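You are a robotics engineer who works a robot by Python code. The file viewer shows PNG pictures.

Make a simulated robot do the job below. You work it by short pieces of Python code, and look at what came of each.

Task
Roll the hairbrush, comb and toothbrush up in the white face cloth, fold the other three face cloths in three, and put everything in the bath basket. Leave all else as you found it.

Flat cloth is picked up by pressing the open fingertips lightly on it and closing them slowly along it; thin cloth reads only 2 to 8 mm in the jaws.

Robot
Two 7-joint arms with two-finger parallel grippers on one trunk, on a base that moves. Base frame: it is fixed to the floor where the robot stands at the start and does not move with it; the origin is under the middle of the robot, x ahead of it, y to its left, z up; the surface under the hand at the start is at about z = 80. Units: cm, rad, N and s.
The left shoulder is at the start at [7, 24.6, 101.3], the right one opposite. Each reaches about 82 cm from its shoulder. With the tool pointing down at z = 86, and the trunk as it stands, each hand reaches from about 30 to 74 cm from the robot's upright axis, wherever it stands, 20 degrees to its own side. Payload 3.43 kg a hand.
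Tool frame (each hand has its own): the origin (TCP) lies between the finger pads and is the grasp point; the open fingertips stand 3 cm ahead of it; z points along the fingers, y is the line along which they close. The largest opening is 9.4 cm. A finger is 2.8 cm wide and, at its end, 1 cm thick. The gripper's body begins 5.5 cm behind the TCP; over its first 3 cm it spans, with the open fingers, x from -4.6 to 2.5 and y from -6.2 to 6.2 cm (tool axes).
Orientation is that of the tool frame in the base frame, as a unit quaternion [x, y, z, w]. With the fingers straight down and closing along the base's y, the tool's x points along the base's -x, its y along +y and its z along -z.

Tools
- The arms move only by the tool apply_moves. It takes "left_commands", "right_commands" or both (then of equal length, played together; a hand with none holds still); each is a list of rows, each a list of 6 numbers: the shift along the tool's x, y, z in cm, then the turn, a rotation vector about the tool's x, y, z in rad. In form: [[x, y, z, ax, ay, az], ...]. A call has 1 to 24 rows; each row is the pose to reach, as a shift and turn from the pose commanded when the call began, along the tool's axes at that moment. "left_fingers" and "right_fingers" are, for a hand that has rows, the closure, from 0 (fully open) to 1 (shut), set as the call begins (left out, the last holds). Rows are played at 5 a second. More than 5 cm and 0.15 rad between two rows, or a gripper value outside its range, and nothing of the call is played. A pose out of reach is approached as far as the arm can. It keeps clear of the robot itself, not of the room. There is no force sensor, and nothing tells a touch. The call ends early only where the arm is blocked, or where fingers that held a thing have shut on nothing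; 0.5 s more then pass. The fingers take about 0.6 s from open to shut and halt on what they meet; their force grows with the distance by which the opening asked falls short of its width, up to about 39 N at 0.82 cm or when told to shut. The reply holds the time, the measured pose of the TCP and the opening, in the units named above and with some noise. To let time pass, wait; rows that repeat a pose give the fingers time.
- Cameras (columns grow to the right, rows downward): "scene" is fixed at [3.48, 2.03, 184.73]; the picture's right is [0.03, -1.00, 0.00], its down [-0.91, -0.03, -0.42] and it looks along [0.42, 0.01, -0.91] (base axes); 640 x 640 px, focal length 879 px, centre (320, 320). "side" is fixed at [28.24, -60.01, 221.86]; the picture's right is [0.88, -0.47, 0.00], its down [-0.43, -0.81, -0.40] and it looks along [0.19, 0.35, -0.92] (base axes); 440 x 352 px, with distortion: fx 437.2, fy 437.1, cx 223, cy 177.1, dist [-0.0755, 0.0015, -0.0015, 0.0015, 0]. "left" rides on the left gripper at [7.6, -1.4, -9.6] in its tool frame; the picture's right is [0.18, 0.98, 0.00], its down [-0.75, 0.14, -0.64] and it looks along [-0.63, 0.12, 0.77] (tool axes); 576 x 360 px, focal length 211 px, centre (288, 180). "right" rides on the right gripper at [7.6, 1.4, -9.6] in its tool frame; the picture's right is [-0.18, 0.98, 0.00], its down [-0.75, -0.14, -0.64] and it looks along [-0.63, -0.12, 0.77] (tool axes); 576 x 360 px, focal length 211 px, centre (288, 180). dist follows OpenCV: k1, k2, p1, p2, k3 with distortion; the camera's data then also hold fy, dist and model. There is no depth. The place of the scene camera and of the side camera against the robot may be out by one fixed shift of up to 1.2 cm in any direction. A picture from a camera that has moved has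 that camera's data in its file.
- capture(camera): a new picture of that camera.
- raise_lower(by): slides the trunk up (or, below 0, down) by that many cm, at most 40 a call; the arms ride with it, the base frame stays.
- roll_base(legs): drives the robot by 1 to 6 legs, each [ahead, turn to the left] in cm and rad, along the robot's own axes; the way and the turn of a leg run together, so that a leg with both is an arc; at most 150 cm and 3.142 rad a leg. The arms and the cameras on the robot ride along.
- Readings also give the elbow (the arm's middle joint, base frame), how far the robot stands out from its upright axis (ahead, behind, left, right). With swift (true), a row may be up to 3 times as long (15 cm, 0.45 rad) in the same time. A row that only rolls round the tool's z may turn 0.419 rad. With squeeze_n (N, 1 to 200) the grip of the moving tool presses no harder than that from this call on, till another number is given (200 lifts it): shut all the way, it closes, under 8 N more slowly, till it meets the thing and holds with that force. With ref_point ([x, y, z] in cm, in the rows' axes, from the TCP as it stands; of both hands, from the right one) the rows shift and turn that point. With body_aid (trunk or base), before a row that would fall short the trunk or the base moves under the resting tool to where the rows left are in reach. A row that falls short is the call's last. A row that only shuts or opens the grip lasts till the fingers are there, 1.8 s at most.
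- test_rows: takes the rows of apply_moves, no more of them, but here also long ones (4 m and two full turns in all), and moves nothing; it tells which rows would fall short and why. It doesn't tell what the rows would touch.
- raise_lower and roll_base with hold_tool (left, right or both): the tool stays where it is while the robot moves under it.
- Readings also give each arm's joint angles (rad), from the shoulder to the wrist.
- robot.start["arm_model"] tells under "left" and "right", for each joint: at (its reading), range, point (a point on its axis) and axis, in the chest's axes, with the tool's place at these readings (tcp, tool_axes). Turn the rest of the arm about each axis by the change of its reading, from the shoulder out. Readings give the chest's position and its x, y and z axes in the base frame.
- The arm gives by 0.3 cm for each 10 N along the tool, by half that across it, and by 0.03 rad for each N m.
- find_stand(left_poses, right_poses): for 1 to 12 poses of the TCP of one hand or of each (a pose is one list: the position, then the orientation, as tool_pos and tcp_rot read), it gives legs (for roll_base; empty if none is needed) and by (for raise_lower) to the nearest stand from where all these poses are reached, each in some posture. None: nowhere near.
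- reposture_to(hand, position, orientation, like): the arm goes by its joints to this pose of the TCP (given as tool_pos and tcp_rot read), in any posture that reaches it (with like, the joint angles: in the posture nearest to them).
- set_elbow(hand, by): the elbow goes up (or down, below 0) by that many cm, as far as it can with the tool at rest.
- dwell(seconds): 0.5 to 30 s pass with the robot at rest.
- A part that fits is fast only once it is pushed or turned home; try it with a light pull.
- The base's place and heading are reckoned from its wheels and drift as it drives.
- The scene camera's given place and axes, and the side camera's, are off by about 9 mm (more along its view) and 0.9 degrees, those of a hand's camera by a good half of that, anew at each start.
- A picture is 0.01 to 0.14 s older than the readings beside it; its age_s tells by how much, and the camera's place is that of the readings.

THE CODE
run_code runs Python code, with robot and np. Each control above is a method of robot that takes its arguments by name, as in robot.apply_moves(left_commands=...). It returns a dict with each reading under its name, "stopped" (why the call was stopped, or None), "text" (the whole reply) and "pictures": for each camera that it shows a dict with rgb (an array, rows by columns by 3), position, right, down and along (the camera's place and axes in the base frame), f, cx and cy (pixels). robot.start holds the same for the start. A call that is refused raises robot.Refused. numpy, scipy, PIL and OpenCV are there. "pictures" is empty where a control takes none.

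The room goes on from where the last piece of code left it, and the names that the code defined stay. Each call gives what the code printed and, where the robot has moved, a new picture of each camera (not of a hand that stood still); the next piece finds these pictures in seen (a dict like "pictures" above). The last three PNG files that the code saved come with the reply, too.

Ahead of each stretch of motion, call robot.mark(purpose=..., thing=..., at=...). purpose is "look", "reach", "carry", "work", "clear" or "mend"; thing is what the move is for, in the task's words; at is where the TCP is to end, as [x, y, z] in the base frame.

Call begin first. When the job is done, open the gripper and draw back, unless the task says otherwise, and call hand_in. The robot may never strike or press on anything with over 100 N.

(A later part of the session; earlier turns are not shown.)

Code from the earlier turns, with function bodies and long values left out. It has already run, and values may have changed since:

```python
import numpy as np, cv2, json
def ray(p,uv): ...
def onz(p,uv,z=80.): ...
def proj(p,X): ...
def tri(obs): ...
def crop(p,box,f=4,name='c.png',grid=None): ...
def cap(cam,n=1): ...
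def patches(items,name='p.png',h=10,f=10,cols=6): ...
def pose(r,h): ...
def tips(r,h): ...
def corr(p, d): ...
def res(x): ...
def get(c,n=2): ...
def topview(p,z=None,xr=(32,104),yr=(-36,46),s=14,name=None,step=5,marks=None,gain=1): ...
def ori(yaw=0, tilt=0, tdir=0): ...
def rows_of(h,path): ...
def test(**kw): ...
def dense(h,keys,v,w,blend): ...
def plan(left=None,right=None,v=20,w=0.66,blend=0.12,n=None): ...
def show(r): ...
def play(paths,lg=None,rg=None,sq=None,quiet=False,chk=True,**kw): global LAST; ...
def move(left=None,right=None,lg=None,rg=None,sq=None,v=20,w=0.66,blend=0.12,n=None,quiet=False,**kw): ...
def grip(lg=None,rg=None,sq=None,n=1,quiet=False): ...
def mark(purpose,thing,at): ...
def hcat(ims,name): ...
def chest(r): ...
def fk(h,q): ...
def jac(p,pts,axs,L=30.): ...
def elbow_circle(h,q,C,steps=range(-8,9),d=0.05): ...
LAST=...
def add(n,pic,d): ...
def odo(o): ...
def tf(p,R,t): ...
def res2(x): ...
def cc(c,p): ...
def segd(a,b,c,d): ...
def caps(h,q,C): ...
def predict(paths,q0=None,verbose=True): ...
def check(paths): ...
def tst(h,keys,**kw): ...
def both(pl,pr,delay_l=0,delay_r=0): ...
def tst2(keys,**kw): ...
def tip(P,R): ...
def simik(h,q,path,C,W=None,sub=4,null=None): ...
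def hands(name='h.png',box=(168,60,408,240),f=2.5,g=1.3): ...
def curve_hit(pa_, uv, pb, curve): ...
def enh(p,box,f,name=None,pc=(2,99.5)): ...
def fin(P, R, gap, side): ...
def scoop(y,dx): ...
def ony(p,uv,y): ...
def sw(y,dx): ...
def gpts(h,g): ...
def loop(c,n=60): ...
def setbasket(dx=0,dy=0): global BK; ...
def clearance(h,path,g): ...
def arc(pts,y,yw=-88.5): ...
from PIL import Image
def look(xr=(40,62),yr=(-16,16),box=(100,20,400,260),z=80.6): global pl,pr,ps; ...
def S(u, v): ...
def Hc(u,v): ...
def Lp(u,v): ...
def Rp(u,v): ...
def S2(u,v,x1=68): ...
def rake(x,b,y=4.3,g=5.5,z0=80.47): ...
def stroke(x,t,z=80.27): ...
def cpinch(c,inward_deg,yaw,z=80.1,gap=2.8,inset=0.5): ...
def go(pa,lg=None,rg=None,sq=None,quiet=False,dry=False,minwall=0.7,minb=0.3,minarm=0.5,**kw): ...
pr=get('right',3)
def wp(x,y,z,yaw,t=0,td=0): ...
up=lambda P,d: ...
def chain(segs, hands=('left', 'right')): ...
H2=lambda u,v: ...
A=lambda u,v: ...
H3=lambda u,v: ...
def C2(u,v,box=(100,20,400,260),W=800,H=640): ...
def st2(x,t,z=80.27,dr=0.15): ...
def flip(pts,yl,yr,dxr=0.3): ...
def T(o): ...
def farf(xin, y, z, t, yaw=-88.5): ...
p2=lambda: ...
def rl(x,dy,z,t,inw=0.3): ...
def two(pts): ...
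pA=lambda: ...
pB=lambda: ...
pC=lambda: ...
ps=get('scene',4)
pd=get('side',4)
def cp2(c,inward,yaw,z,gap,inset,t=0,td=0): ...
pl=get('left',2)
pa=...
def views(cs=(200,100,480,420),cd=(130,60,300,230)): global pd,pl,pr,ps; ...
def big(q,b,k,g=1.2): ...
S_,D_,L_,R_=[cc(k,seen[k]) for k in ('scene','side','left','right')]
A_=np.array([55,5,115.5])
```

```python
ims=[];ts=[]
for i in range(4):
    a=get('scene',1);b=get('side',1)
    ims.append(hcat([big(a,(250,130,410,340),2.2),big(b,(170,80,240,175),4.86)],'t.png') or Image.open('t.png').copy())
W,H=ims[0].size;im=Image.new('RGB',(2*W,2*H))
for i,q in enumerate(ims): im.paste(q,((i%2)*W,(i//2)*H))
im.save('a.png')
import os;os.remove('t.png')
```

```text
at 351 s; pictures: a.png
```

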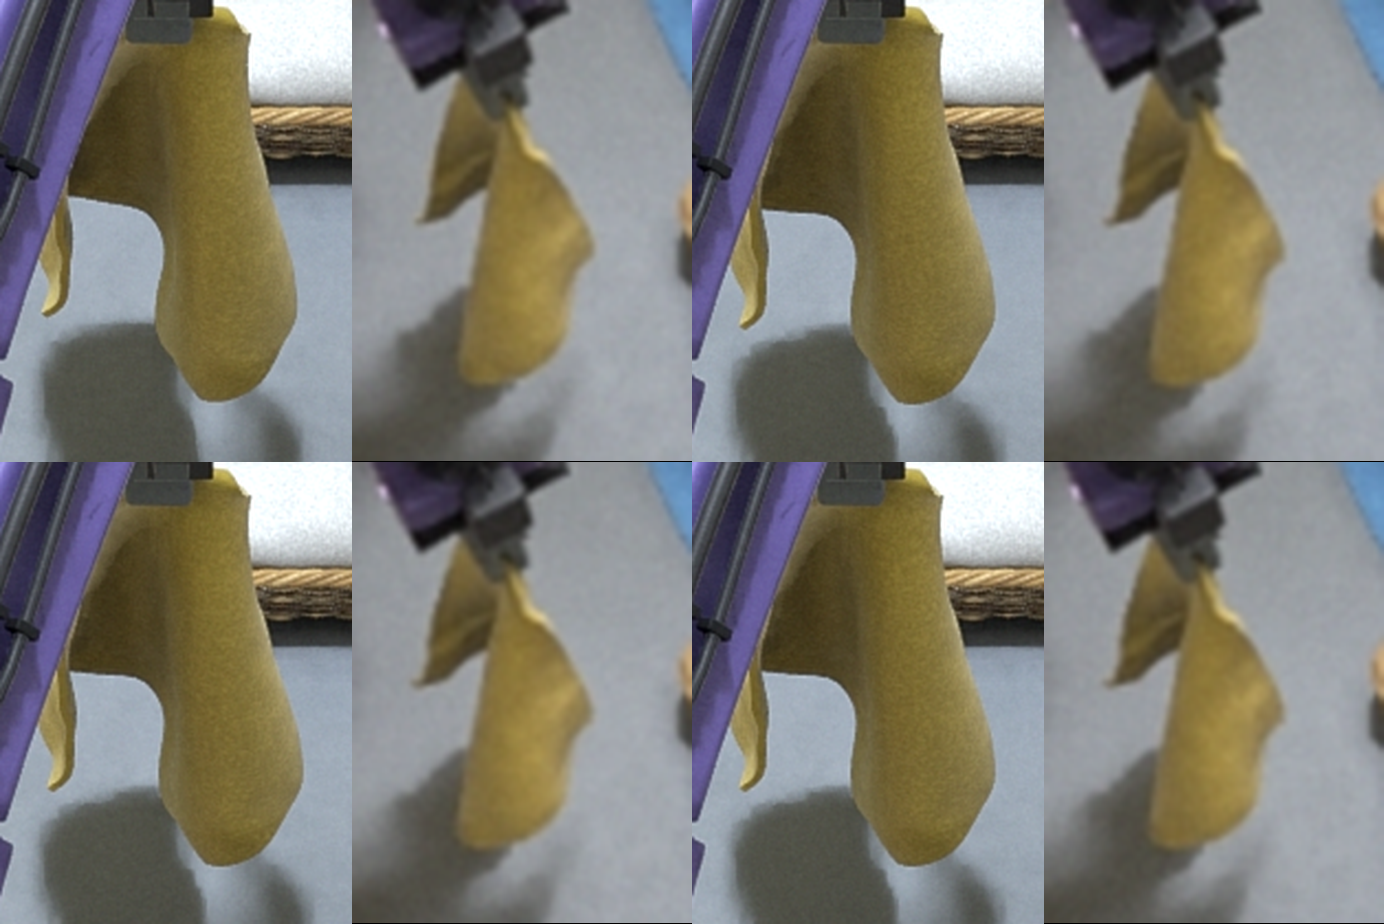

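```python
mark('reach','yellow face cloth',[52,-13,96])
pa=plan(left=[wp(57,3.5,115.5,2,6,0)],right=[wp(52,-11,95.5,-90,75,90)],v=15,w=0.6)
go(pa,rg=5.0)
def snap(cs=(230,110,470,370),cd=(160,70,270,210)):
    global S_,D_,L_,R_
    S_,D_,L_,R_=[get(k,1) for k in ('scene','side','left','right')]
    hcat([big(S_,cs,3),big(D_,cd,3*(cs[3]-cs[1])/(cd[3]-cd[1]))],'a.png')
    hcat([big(L_,(150,0,430,200),2.6,1.4),big(R_,(150,0,430,200),2.6,1.3)],'b.png')
snap()
```

```text
rows 16 elbow-wall 18.3 arms 22.3 | left basket 31.3 walls 24.9 body-table 39.2 | right basket 10.8 walls 38.0 body-table 13.3 
t=354.3 
 left: [ 56.72   3.47 118.46] err [ 0.03 -0.03 -0.02] rot 0.2 gap 0.44 elbow [22.4, 5.7, 128.4] q [ 2.85  0.08  0.35  1.13  0.49 -2.02  0.79]
 right: [ 52.1  -13.84  96.23] err [ 0.1   0.06 -0.05] rot 0.2 gap 5.03 elbow [43.7, -64.7, 100.5] q [ 1.51  1.    1.63  2.21  1.96  0.38 -0.63] 
 chest [9.73, -23.16, 101.53] base [9.82, -23.08, 0.194] out [56.0, 27.0, 32.0, 54.0]
at 356 s; pictures: scene, right, left, side, a.png, b.png
```

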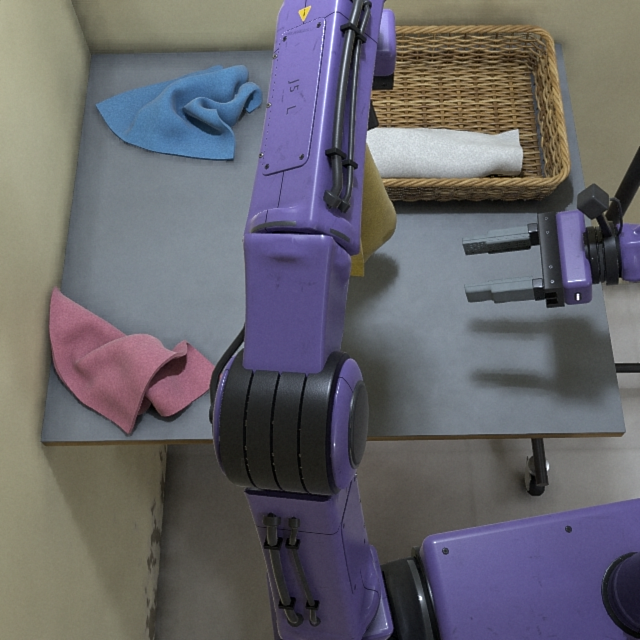

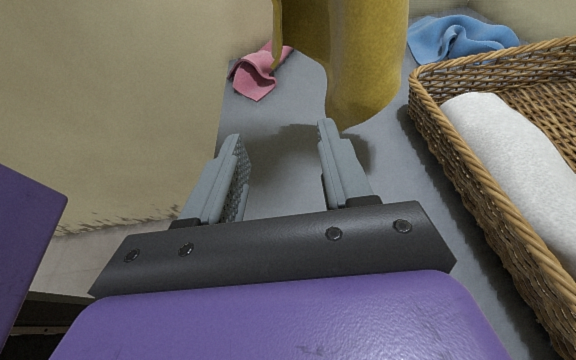

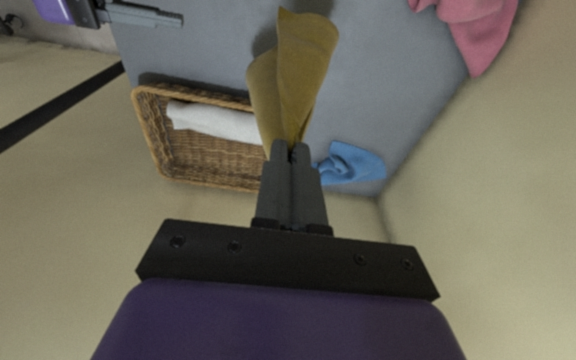

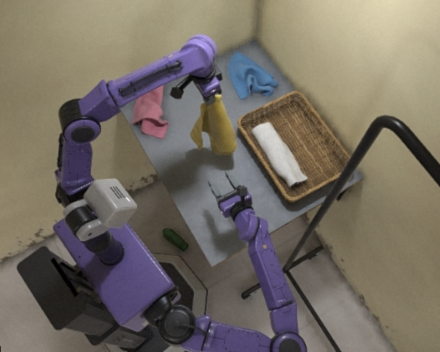

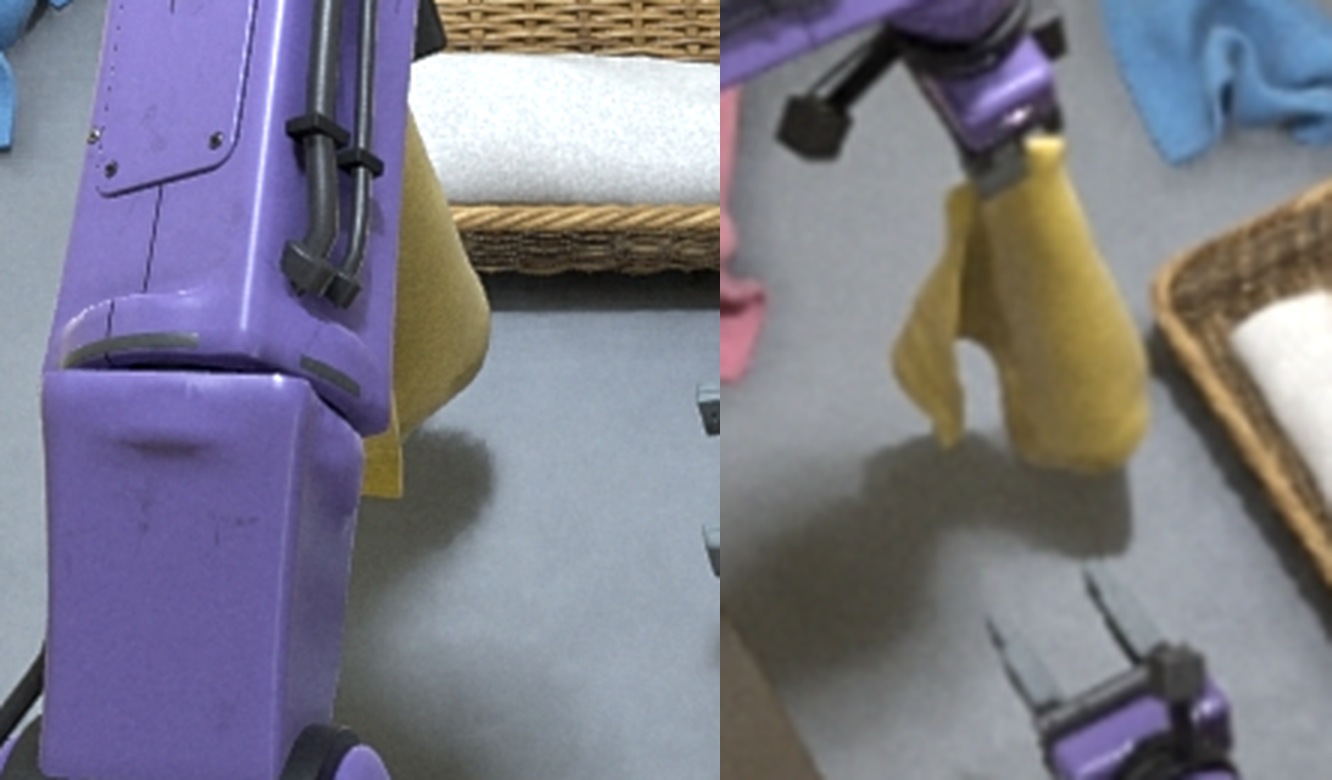

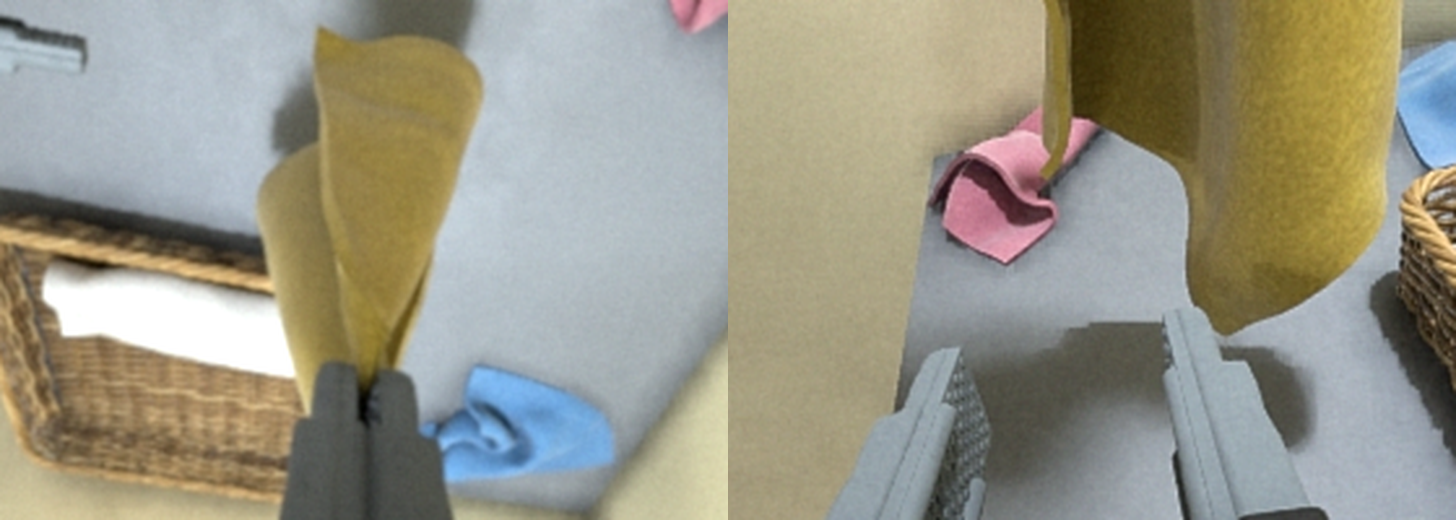

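```python
print('D',T([(S_,(364.3,275.7)),(D_,(201.3,150.2)),(L_,(273,9.6)),(R_,(271.9,68.5))]))
print('D2',T([(L_,(273,9.6)),(R_,(271.9,68.5))]))
print('edge lower fold',T([(L_,(150+470/2.6,65/2.6)),(D_,(160+172/5.571,70+355/5.571))]))
def lowest(q,box):
    a=q['rgb'][box[1]:box[3],box[0]:box[2]].astype(int);m=(a[...,0]-a[...,2]>35)&(a[...,1]-a[...,2]>28)
    v,u=np.nonzero(m);i=v.argmax();return int(u[v>=v.max()-1].mean())+box[0],int(v.max())+box[1]
print([lowest(get('right',1),(250,20,295,90)) for i in range(8)])
snap()
```

```text
D (array([51.57,  0.27, 95.06]), array([0.42, 0.21, 0.31, 0.14]))
D2 (array([51.61, -0.01, 95.34]), array([0.07, 0.07]))
edge lower fold (array([51.61,  7.35, 94.83]), array([0.1, 0.1]))
[(273, 68), (273, 68), (273, 68), (273, 68), (273, 68), (273, 68), (273, 68), (273, 68)]
at 360 s; pictures: a.png, b.png
```

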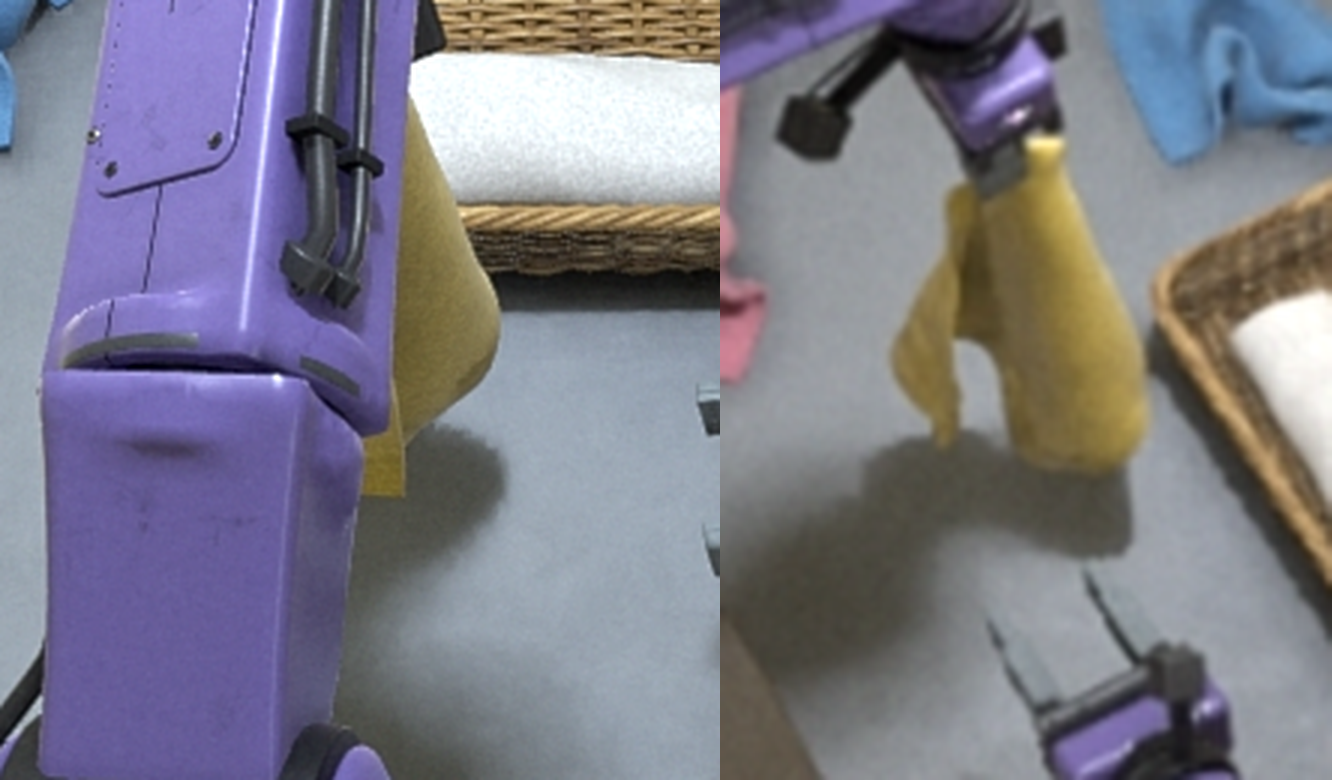

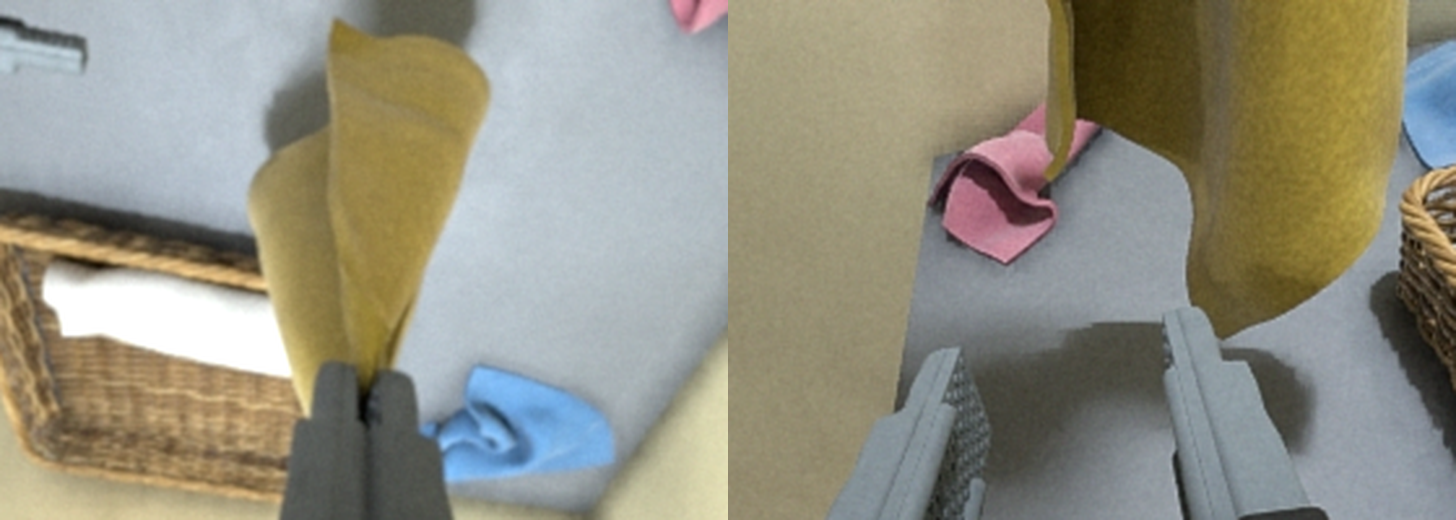

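```python
GR=wp(52.15,3.0,97.0,-90,75,90)
pa=plan(right=[wp(52.1,-4,98.3,-90,75,90),GR],v=12)
w=go(pa,rg=3.4,dry=True);print({k:(np.round(v,2) if k!='q' else v) for k,v in w.items()} if False else w)
mark('reach','yellow face cloth',GR[0].round(1).tolist())
go(pa,rg=3.4)
snap()
```

```text
rows 8 elbow-wall 26.5 arms 10.4 | right basket 14.4 walls 36.7 body-table 13.6 
{'wall': np.float64(26.499867183735407), 'arm': np.float64(10.381254333134567), 'q': {'left': array([ 2.85,  0.08,  0.35,  1.13,  0.49, -2.02,  0.79]), 'right': array([1.82, 0.48, 1.35, 1.9 , 1.68, 0.11, 0.02])}}
rows 8 elbow-wall 26.5 arms 10.4 | right basket 14.4 walls 36.7 body-table 13.6 
t=362.2 
 left: [ 56.71   3.5  118.46] err [ 0.02  0.   -0.02] rot 0.2 gap 0.44 elbow [22.4, 5.7, 128.3] q [ 2.85  0.08  0.35  1.13  0.49 -2.02  0.79]
 right: [52.22  0.18 97.66] err [ 0.07  0.08 -0.12] rot 0.3 gap 3.33 elbow [49.3, -51.2, 107.9] q [1.84 0.48 1.34 1.89 1.69 0.1  0.02] 
 chest [9.73, -23.15, 101.47] base [9.82, -23.08, 0.194] out [56.0, 27.0, 32.0, 42.0]
at 362 s; pictures: scene, right, side, a.png, b.png
```

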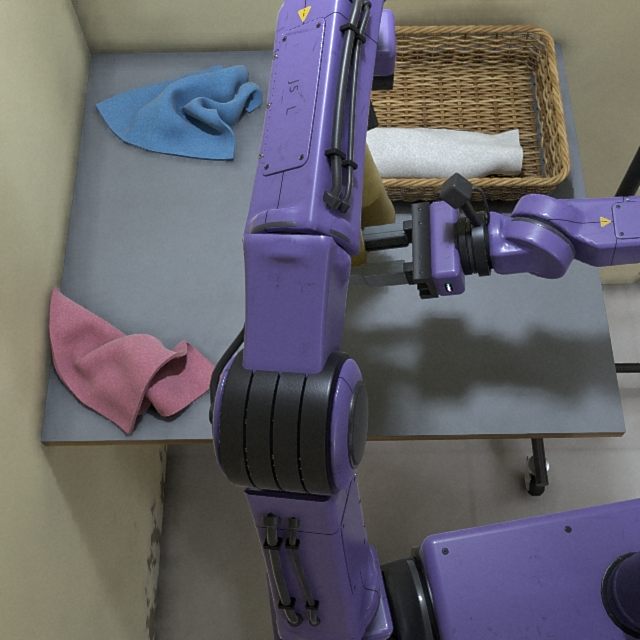

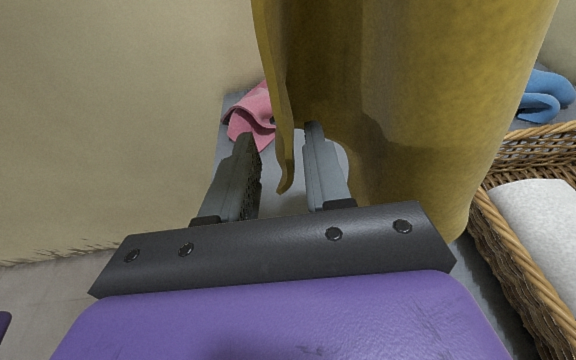

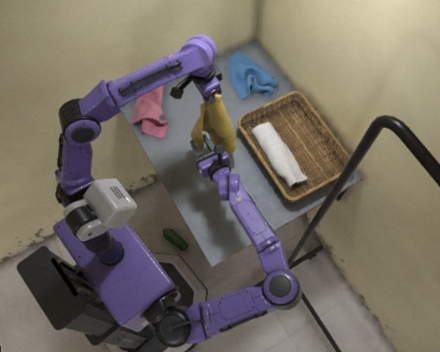

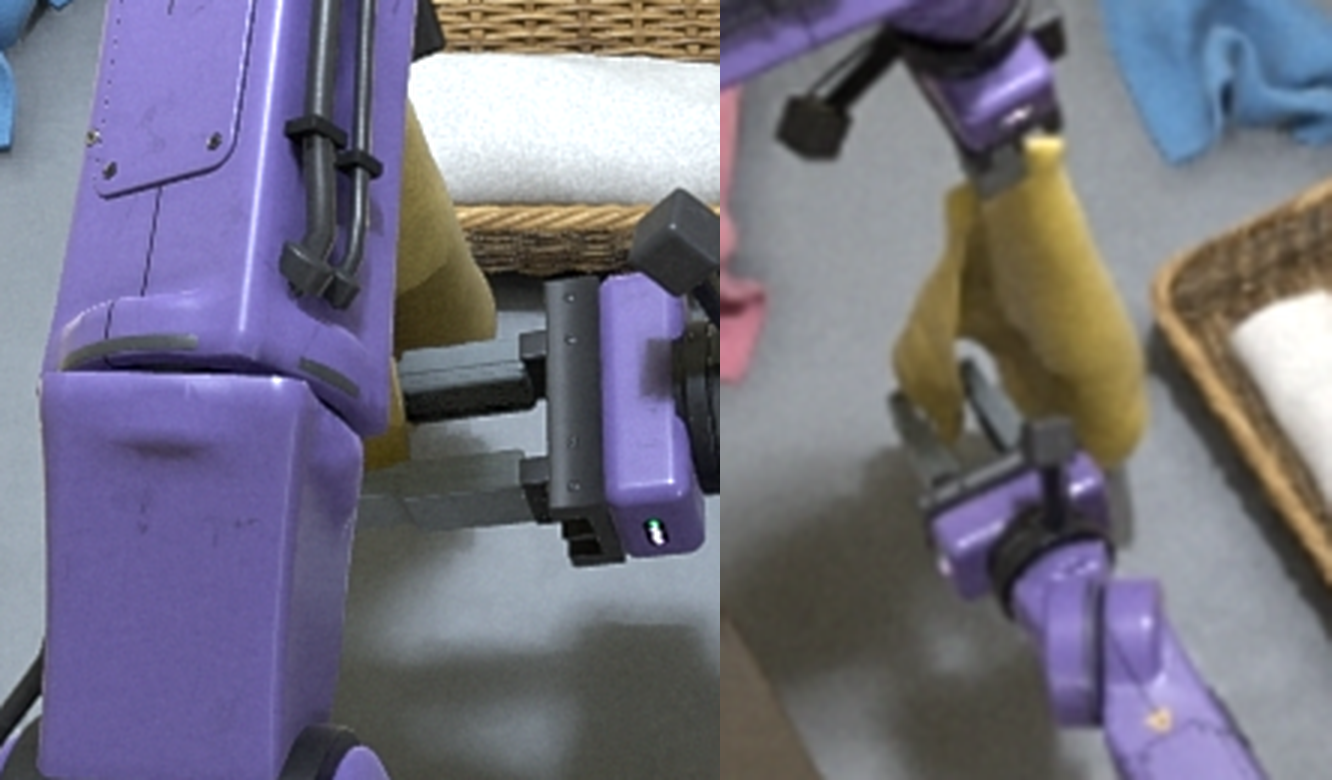

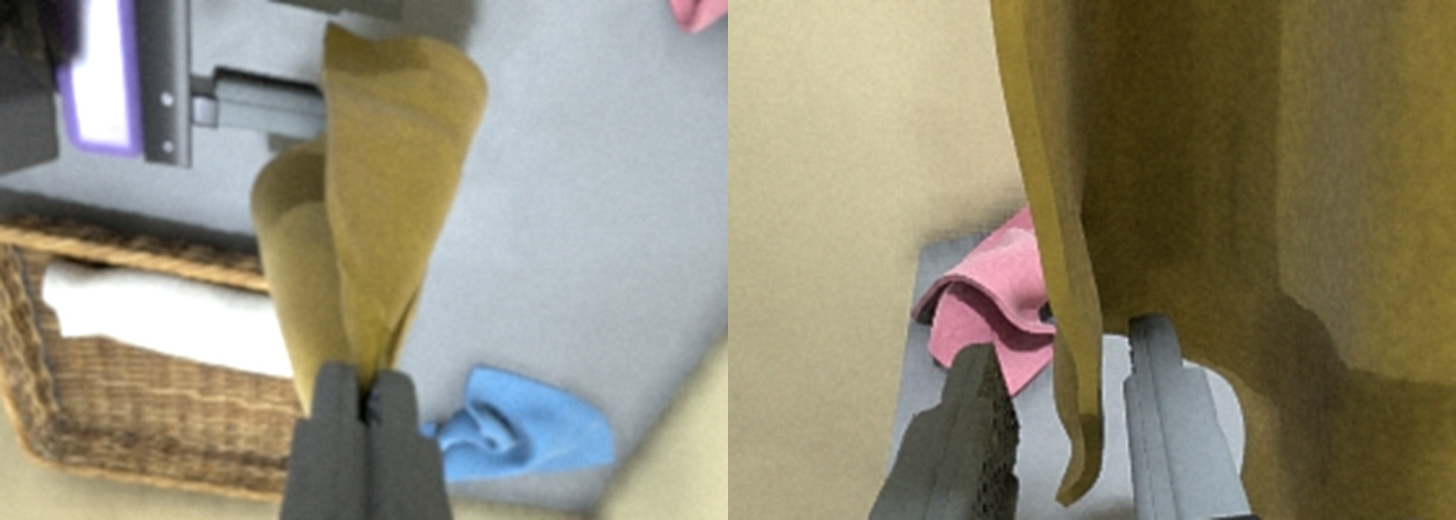

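```python
grip(rg=0,sq=22,quiet=True)
pS=lambda:plan(left=[wp(52,4.5,112.5,45,10,-70),wp(45,4.5,106.5,88,22,-90)],right=[wp(50,-9,100.5,-90,45,90),wp(45,-16.0,106.5,-90,14,90)],v=14,w=0.62)
w=go(pS(),dry=True);print(w)
show(LAST)
```

```text
rows 15 elbow-wall 8.1 arms 9.0 | left basket 30.1 walls 21.1 body-table 29.7 | right basket 15.0 walls 37.2 body-table 15.1 
{'wall': np.float64(8.074241031015397), 'arm': np.float64(9.007526386574053), 'q': {'left': array([ 2.94,  0.85,  0.64,  1.82,  0.14, -1.86,  2.54]), 'right': array([ 2.5 ,  0.51,  1.39,  1.82,  1.92,  1.71, -0.62])}}
t=363.5 
 left: [ 56.71   3.48 118.45] err [ 0.02 -0.02 -0.03] rot 0.2 gap 0.44 elbow [22.4, 5.7, 128.3] q [ 2.85  0.08  0.35  1.13  0.49 -2.02  0.79]
 right: [52.21  0.19 97.7 ] err [ 0.06  0.09 -0.08] rot 0.3 gap 0.63 elbow [49.3, -51.2, 108.0] q [1.84 0.47 1.34 1.89 1.7  0.1  0.02] 
 chest [9.73, -23.16, 101.44] base [9.82, -23.08, 0.194] out [56.0, 27.0, 32.0, 42.0]
at 364 s; pictures: scene, right, side
```

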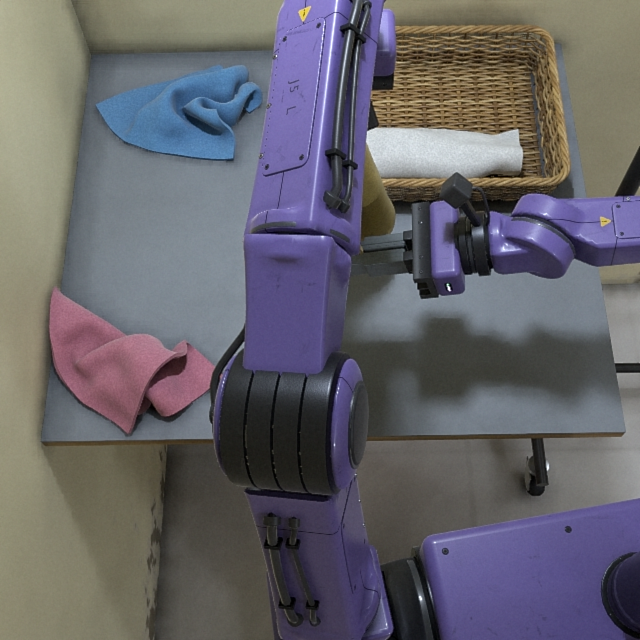

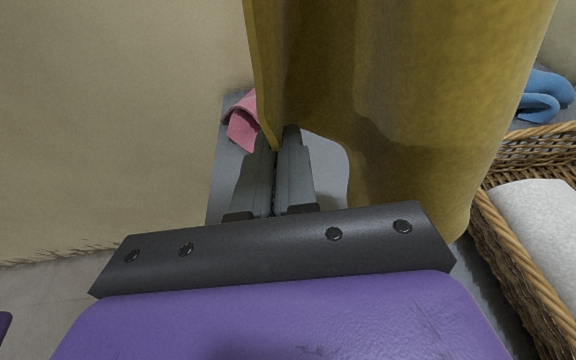

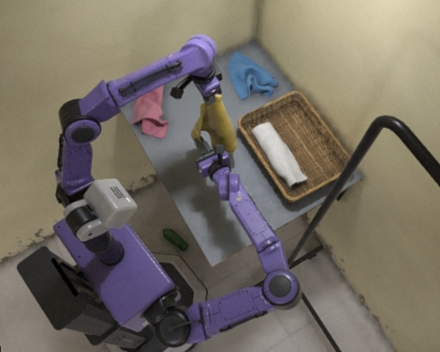

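```python
mark('work','yellow face cloth',[45,4.5,110])
pS=lambda:plan(left=[wp(52,4.5,114.5,45,10,-70),wp(45,4.5,107,88,22,-90)],right=[wp(50,-9,102.5,-90,45,90),wp(45,-16.0,107,-90,14,90)],v=14,w=0.62)
go(pS())
snap((250,200,560,480),(150,120,260,250))
```

```text
rows 15 elbow-wall 8.2 arms 9.0 | left basket 30.8 walls 21.1 body-table 30.2 | right basket 15.1 walls 37.2 body-table 15.2 
t=368.9 
 left: [ 45.01   5.41 109.77] err [ 0.01 -0.21 -0.01] rot 0.8 gap 0.44 elbow [13.7, 23.5, 121.5] q [ 2.96  0.83  0.62  1.81  0.17 -1.85  2.53]
 right: [ 45.13 -16.54 109.87] err [ 0.13  0.19 -0.04] rot 0.4 gap 0.63 elbow [40.0, -53.7, 122.6] q [ 2.49  0.5   1.4   1.8   1.91  1.73 -0.63] 
 chest [9.74, -23.16, 101.53] base [9.82, -23.08, 0.194] out [48.0, 27.0, 53.0, 42.0]
at 371 s; pictures: scene, right, left, side, a.png, b.png
```

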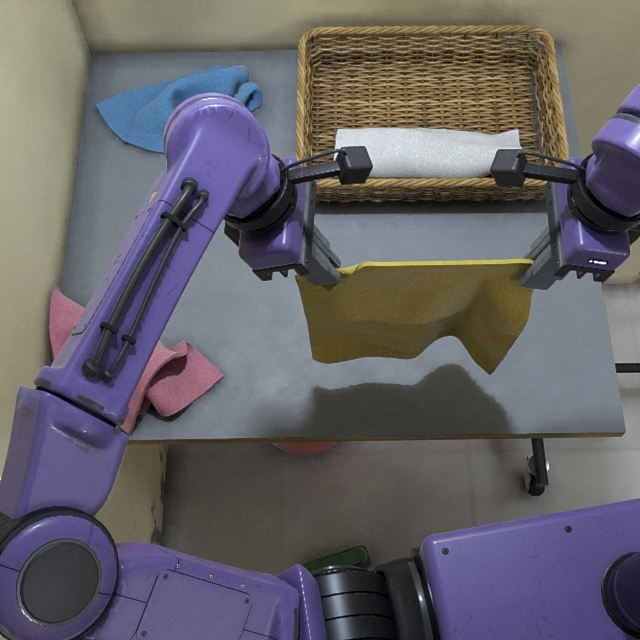

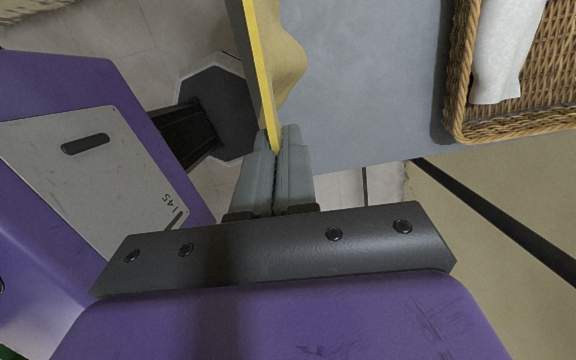

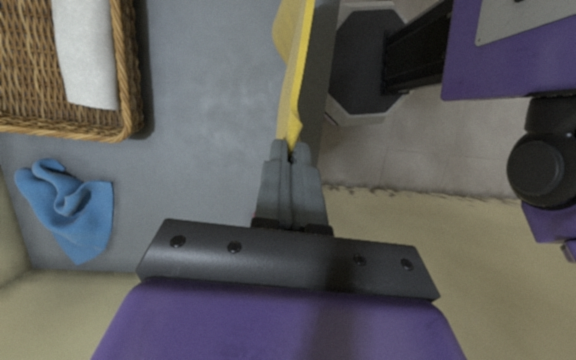

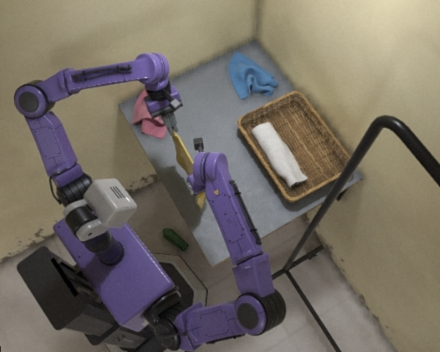

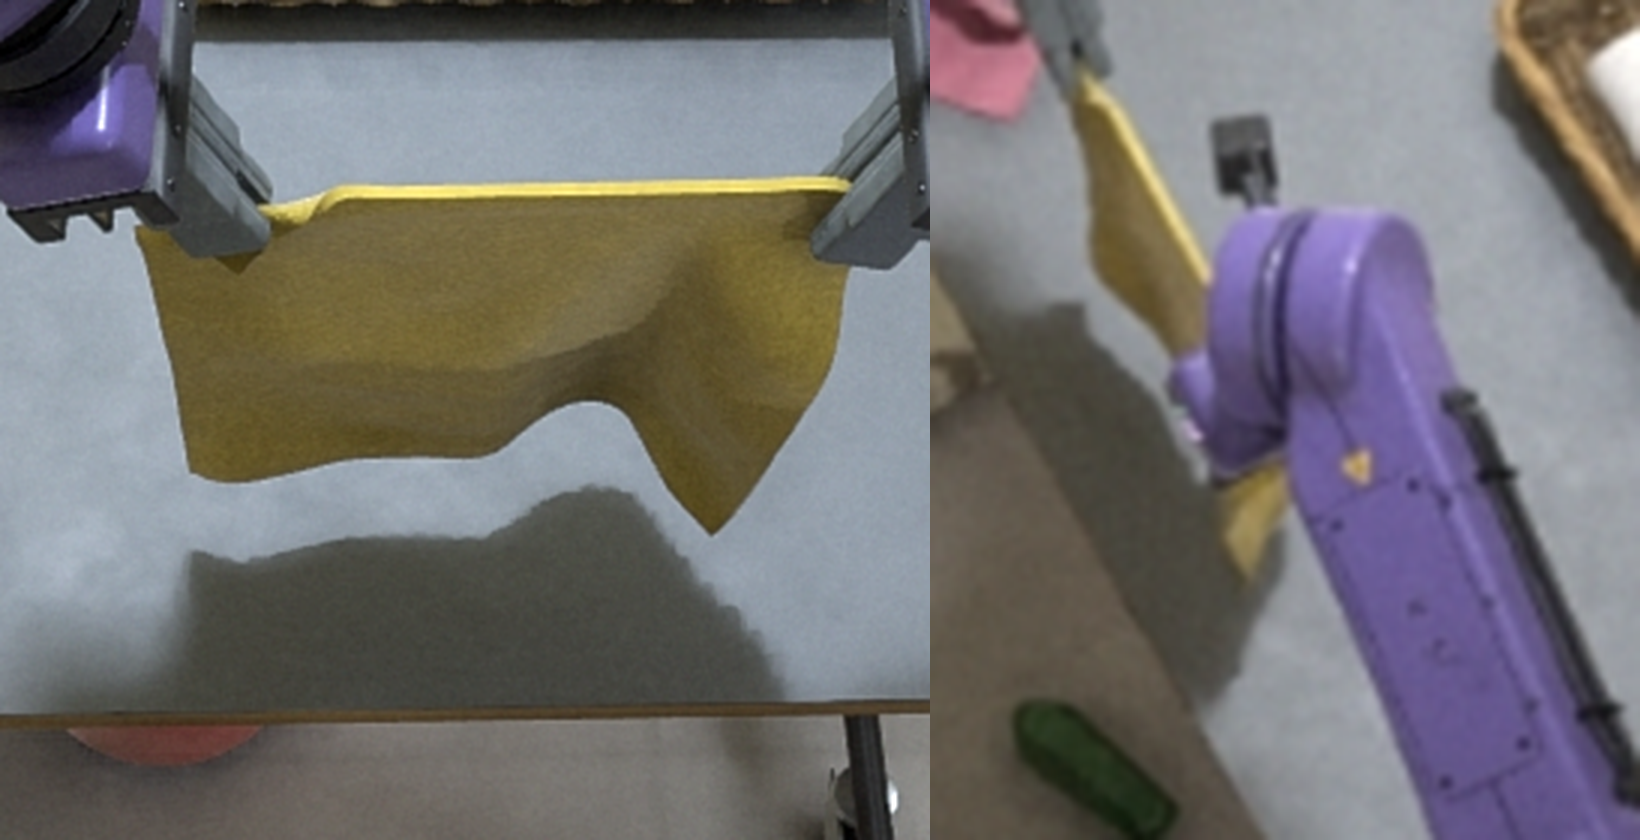

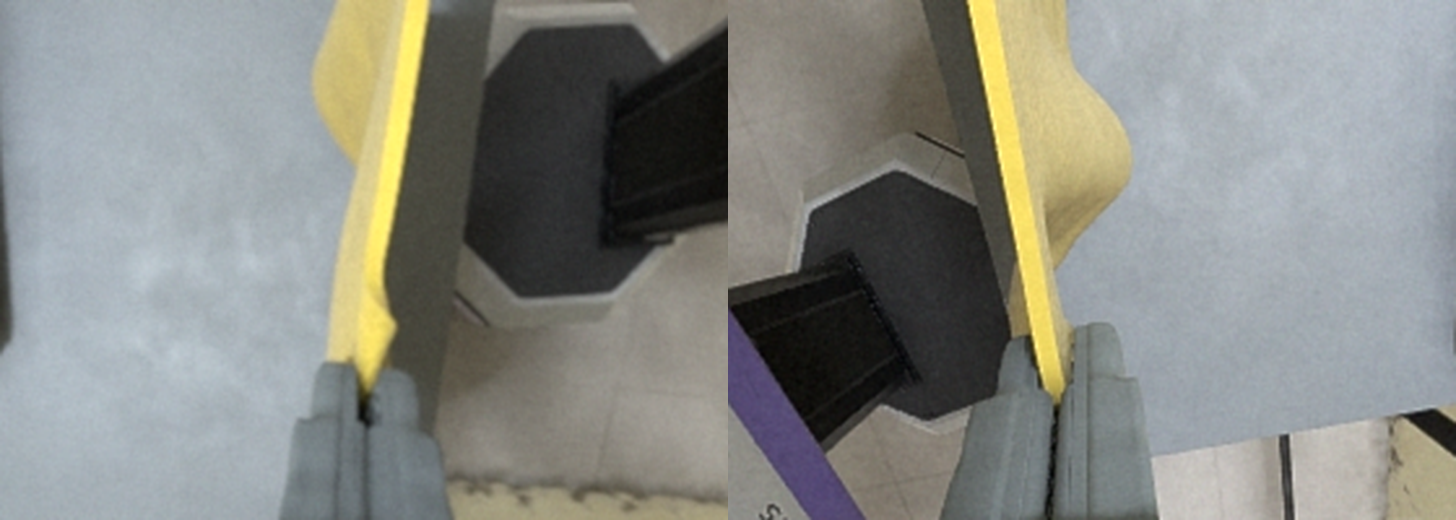

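```python
mark('work','yellow face cloth',[63,4.5,87.5])
def lay(pts): # x,z,left yaw,left tilt,right tilt,separation
    return [wp(x,4.5,z-0.3,ly,lt,-90) for x,z,ly,lt,rt,s in pts],[wp(x,4.5-s,z,-90,rt,90) for x,z,ly,lt,rt,s in pts]
pL0=lambda:plan(*lay([(41.5,105,90,24,-8,20.7)]),v=8,w=0.4)
pL1=lambda:plan(*lay([(42,103,92,24,-8,20.7),(44.8,100,96,22,-8,20.7),(51.5,95,103,18,-8,20.8),(57.5,90,109,13,-8,20.9),(61.5,86,113,9,-8,21.0),(63,84.5,115,7,-8,21.0)]),v=13)
print(go(chain([pL0,pL1]),dry=True))
go(pL0())
snap((250,230,560,510),(150,120,260,250))
```

```text
rows 21 elbow-wall 4.4 arms 2.9 | left basket 4.2 walls 20.3 body-table 8.0 | right basket 4.9 walls 31.2 body-table 8.3 
{'wall': np.float64(4.426083172757322), 'arm': np.float64(2.905031587119349), 'q': {'left': array([ 2.22,  0.41,  0.68,  1.4 , -0.32, -1.37,  2.71]), 'right': array([ 2.09,  0.12,  0.98,  1.32,  1.67,  1.67, -0.93])}}
rows 7 elbow-wall 4.5 arms 5.3 | left basket 31.0 walls 20.3 body-table 27.8 | right basket 31.4 walls 43.9 body-table 28.8 
t=374.2 
 left: [ 41.48   5.68 107.43] err [-0.02 -0.04 -0.01] rot 0.3 gap 0.44 elbow [12.1, 27.4, 116.3] q [ 2.94  1.07  0.73  1.98  0.05 -1.88  2.72]
 right: [ 41.62 -15.63 107.93] err [ 0.12  0.15 -0.04] rot 0.5 gap 0.63 elbow [37.6, -46.2, 125.7] q [ 2.59  0.22  1.31  1.68  1.86  2.06 -0.77] 
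 chest [9.71, -23.13, 101.48] base [9.82, -23.08, 0.194] out [44.0, 27.0, 57.0, 34.0]
at 375 s; pictures: scene, right, left, side, a.png, b.png
```

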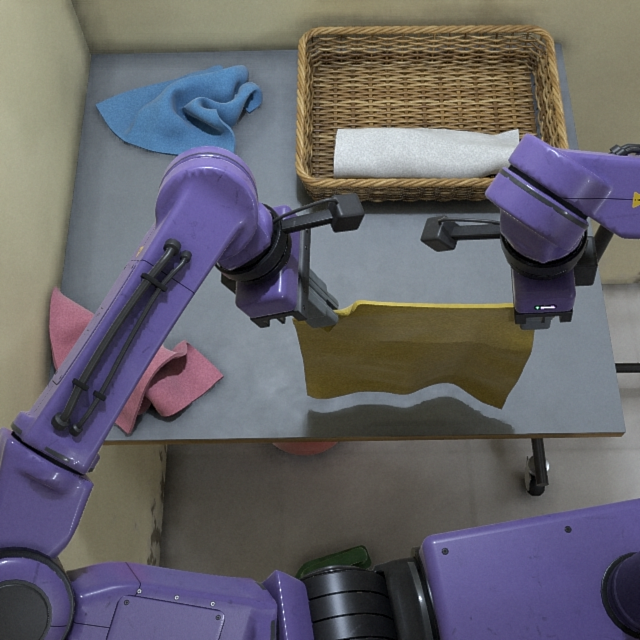

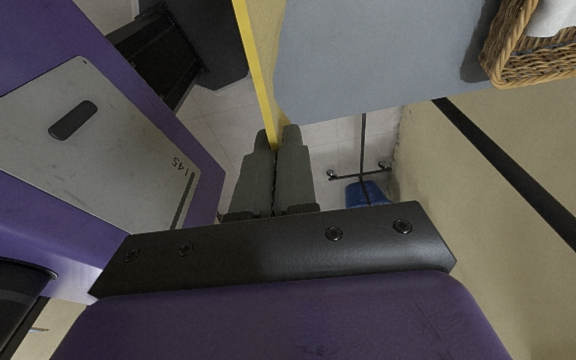

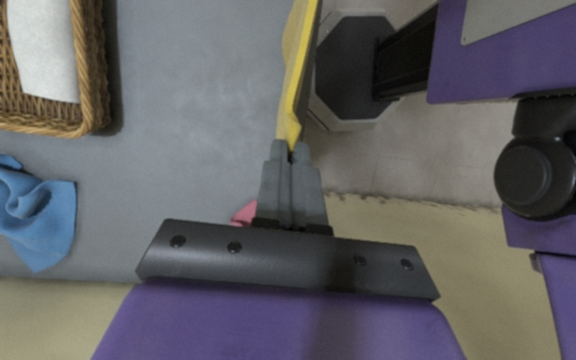

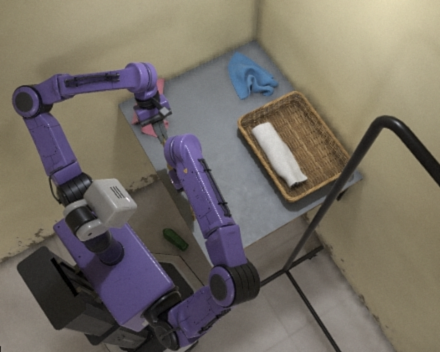

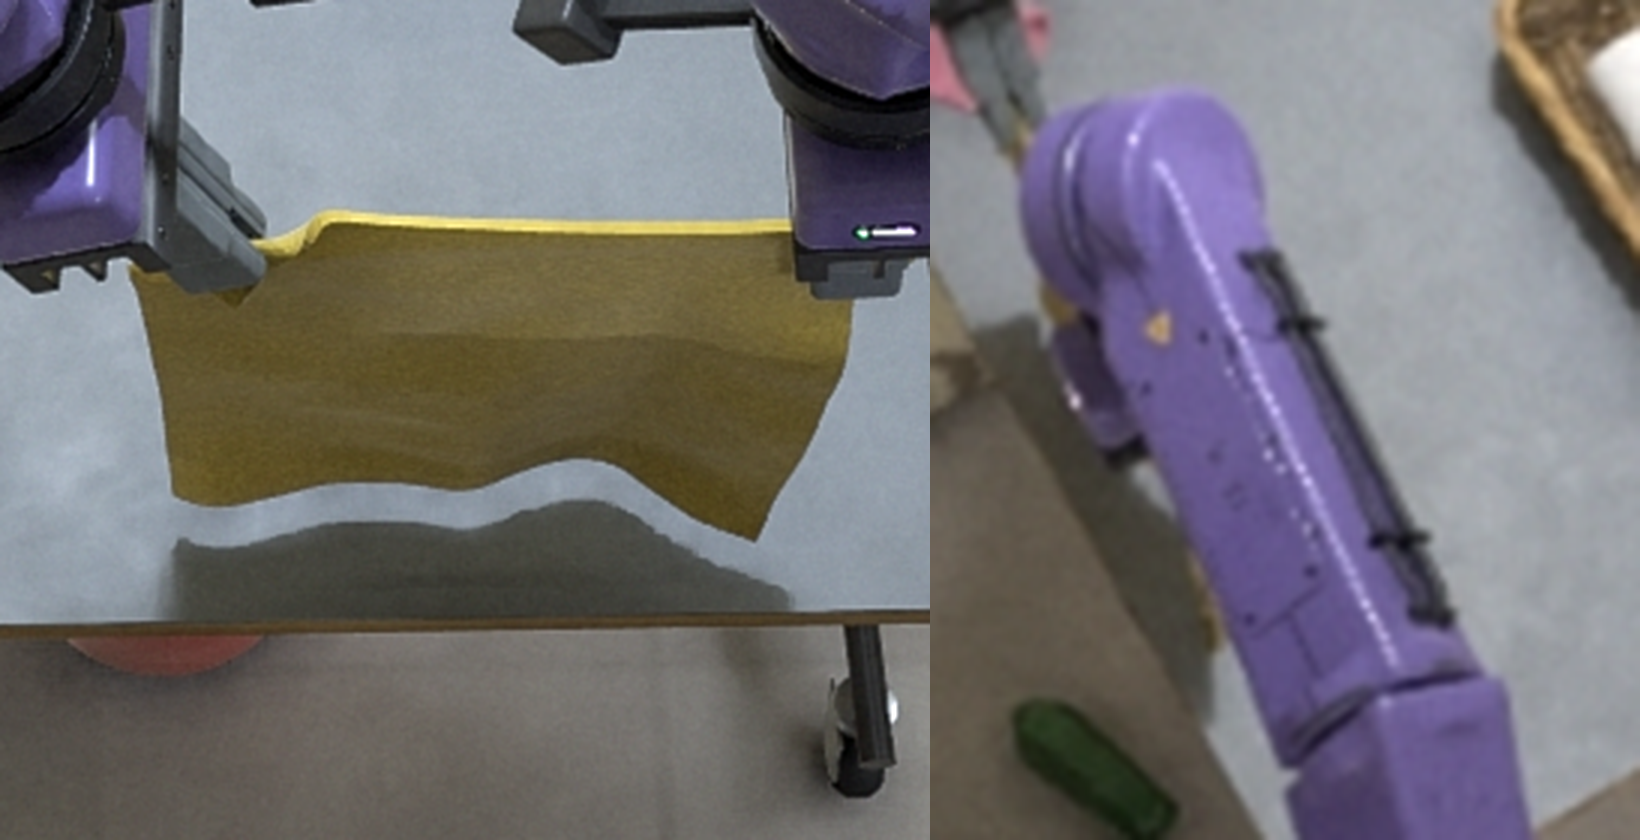

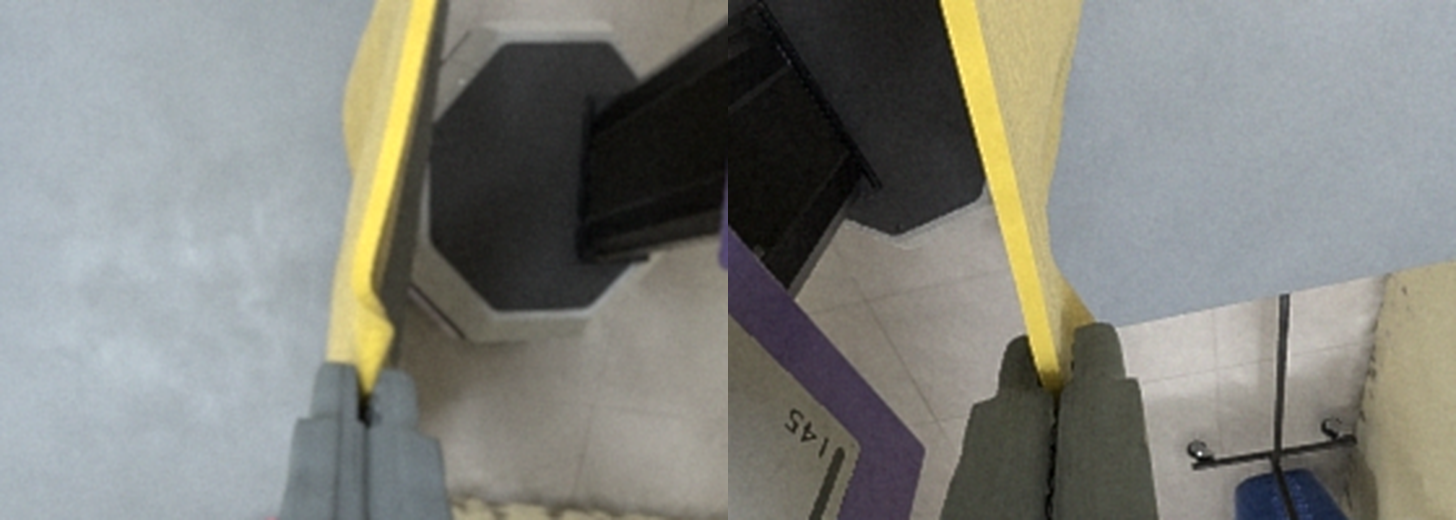

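```python
pL1=lambda:plan(*lay([(42.6,102.9,92,24,-9,20.7),(46.3,99.8,96,22,-10,20.7),(52,95,103,18,-10,20.7),(57.5,90,109,14,-9,20.8),(61.5,86.2,113,11,-8,20.9),(63,84.8,115,10,-8,20.9)]),v=13)
go(pL1())
look((36,70),(-23,12))
```

```text
rows 14 elbow-wall 4.5 arms 3.5 | left basket 4.2 walls 20.3 body-table 8.1 | right basket 4.9 walls 31.2 body-table 8.6 
t=378.0 
 left: [63.04  4.91 87.52] err [ 0.04 -0.11  0.07] rot 0.3 gap 0.44 elbow [32.2, 17.51, 115.6] q [ 2.2   0.45  0.71  1.38 -0.29 -1.39  2.69]
 right: [ 63.02 -15.88  87.6 ] err [ 0.02  0.1  -0.17] rot 0.7 gap 0.63 elbow [47.2, -41.6, 114.3] q [ 2.08  0.12  0.99  1.3   1.66  1.7  -0.94] 
 chest [9.71, -23.14, 101.46] base [9.82, -23.08, 0.194] out [65.0, 27.0, 43.0, 33.0]
at 378 s; pictures: scene, right, left, side, b.png, c.png
```

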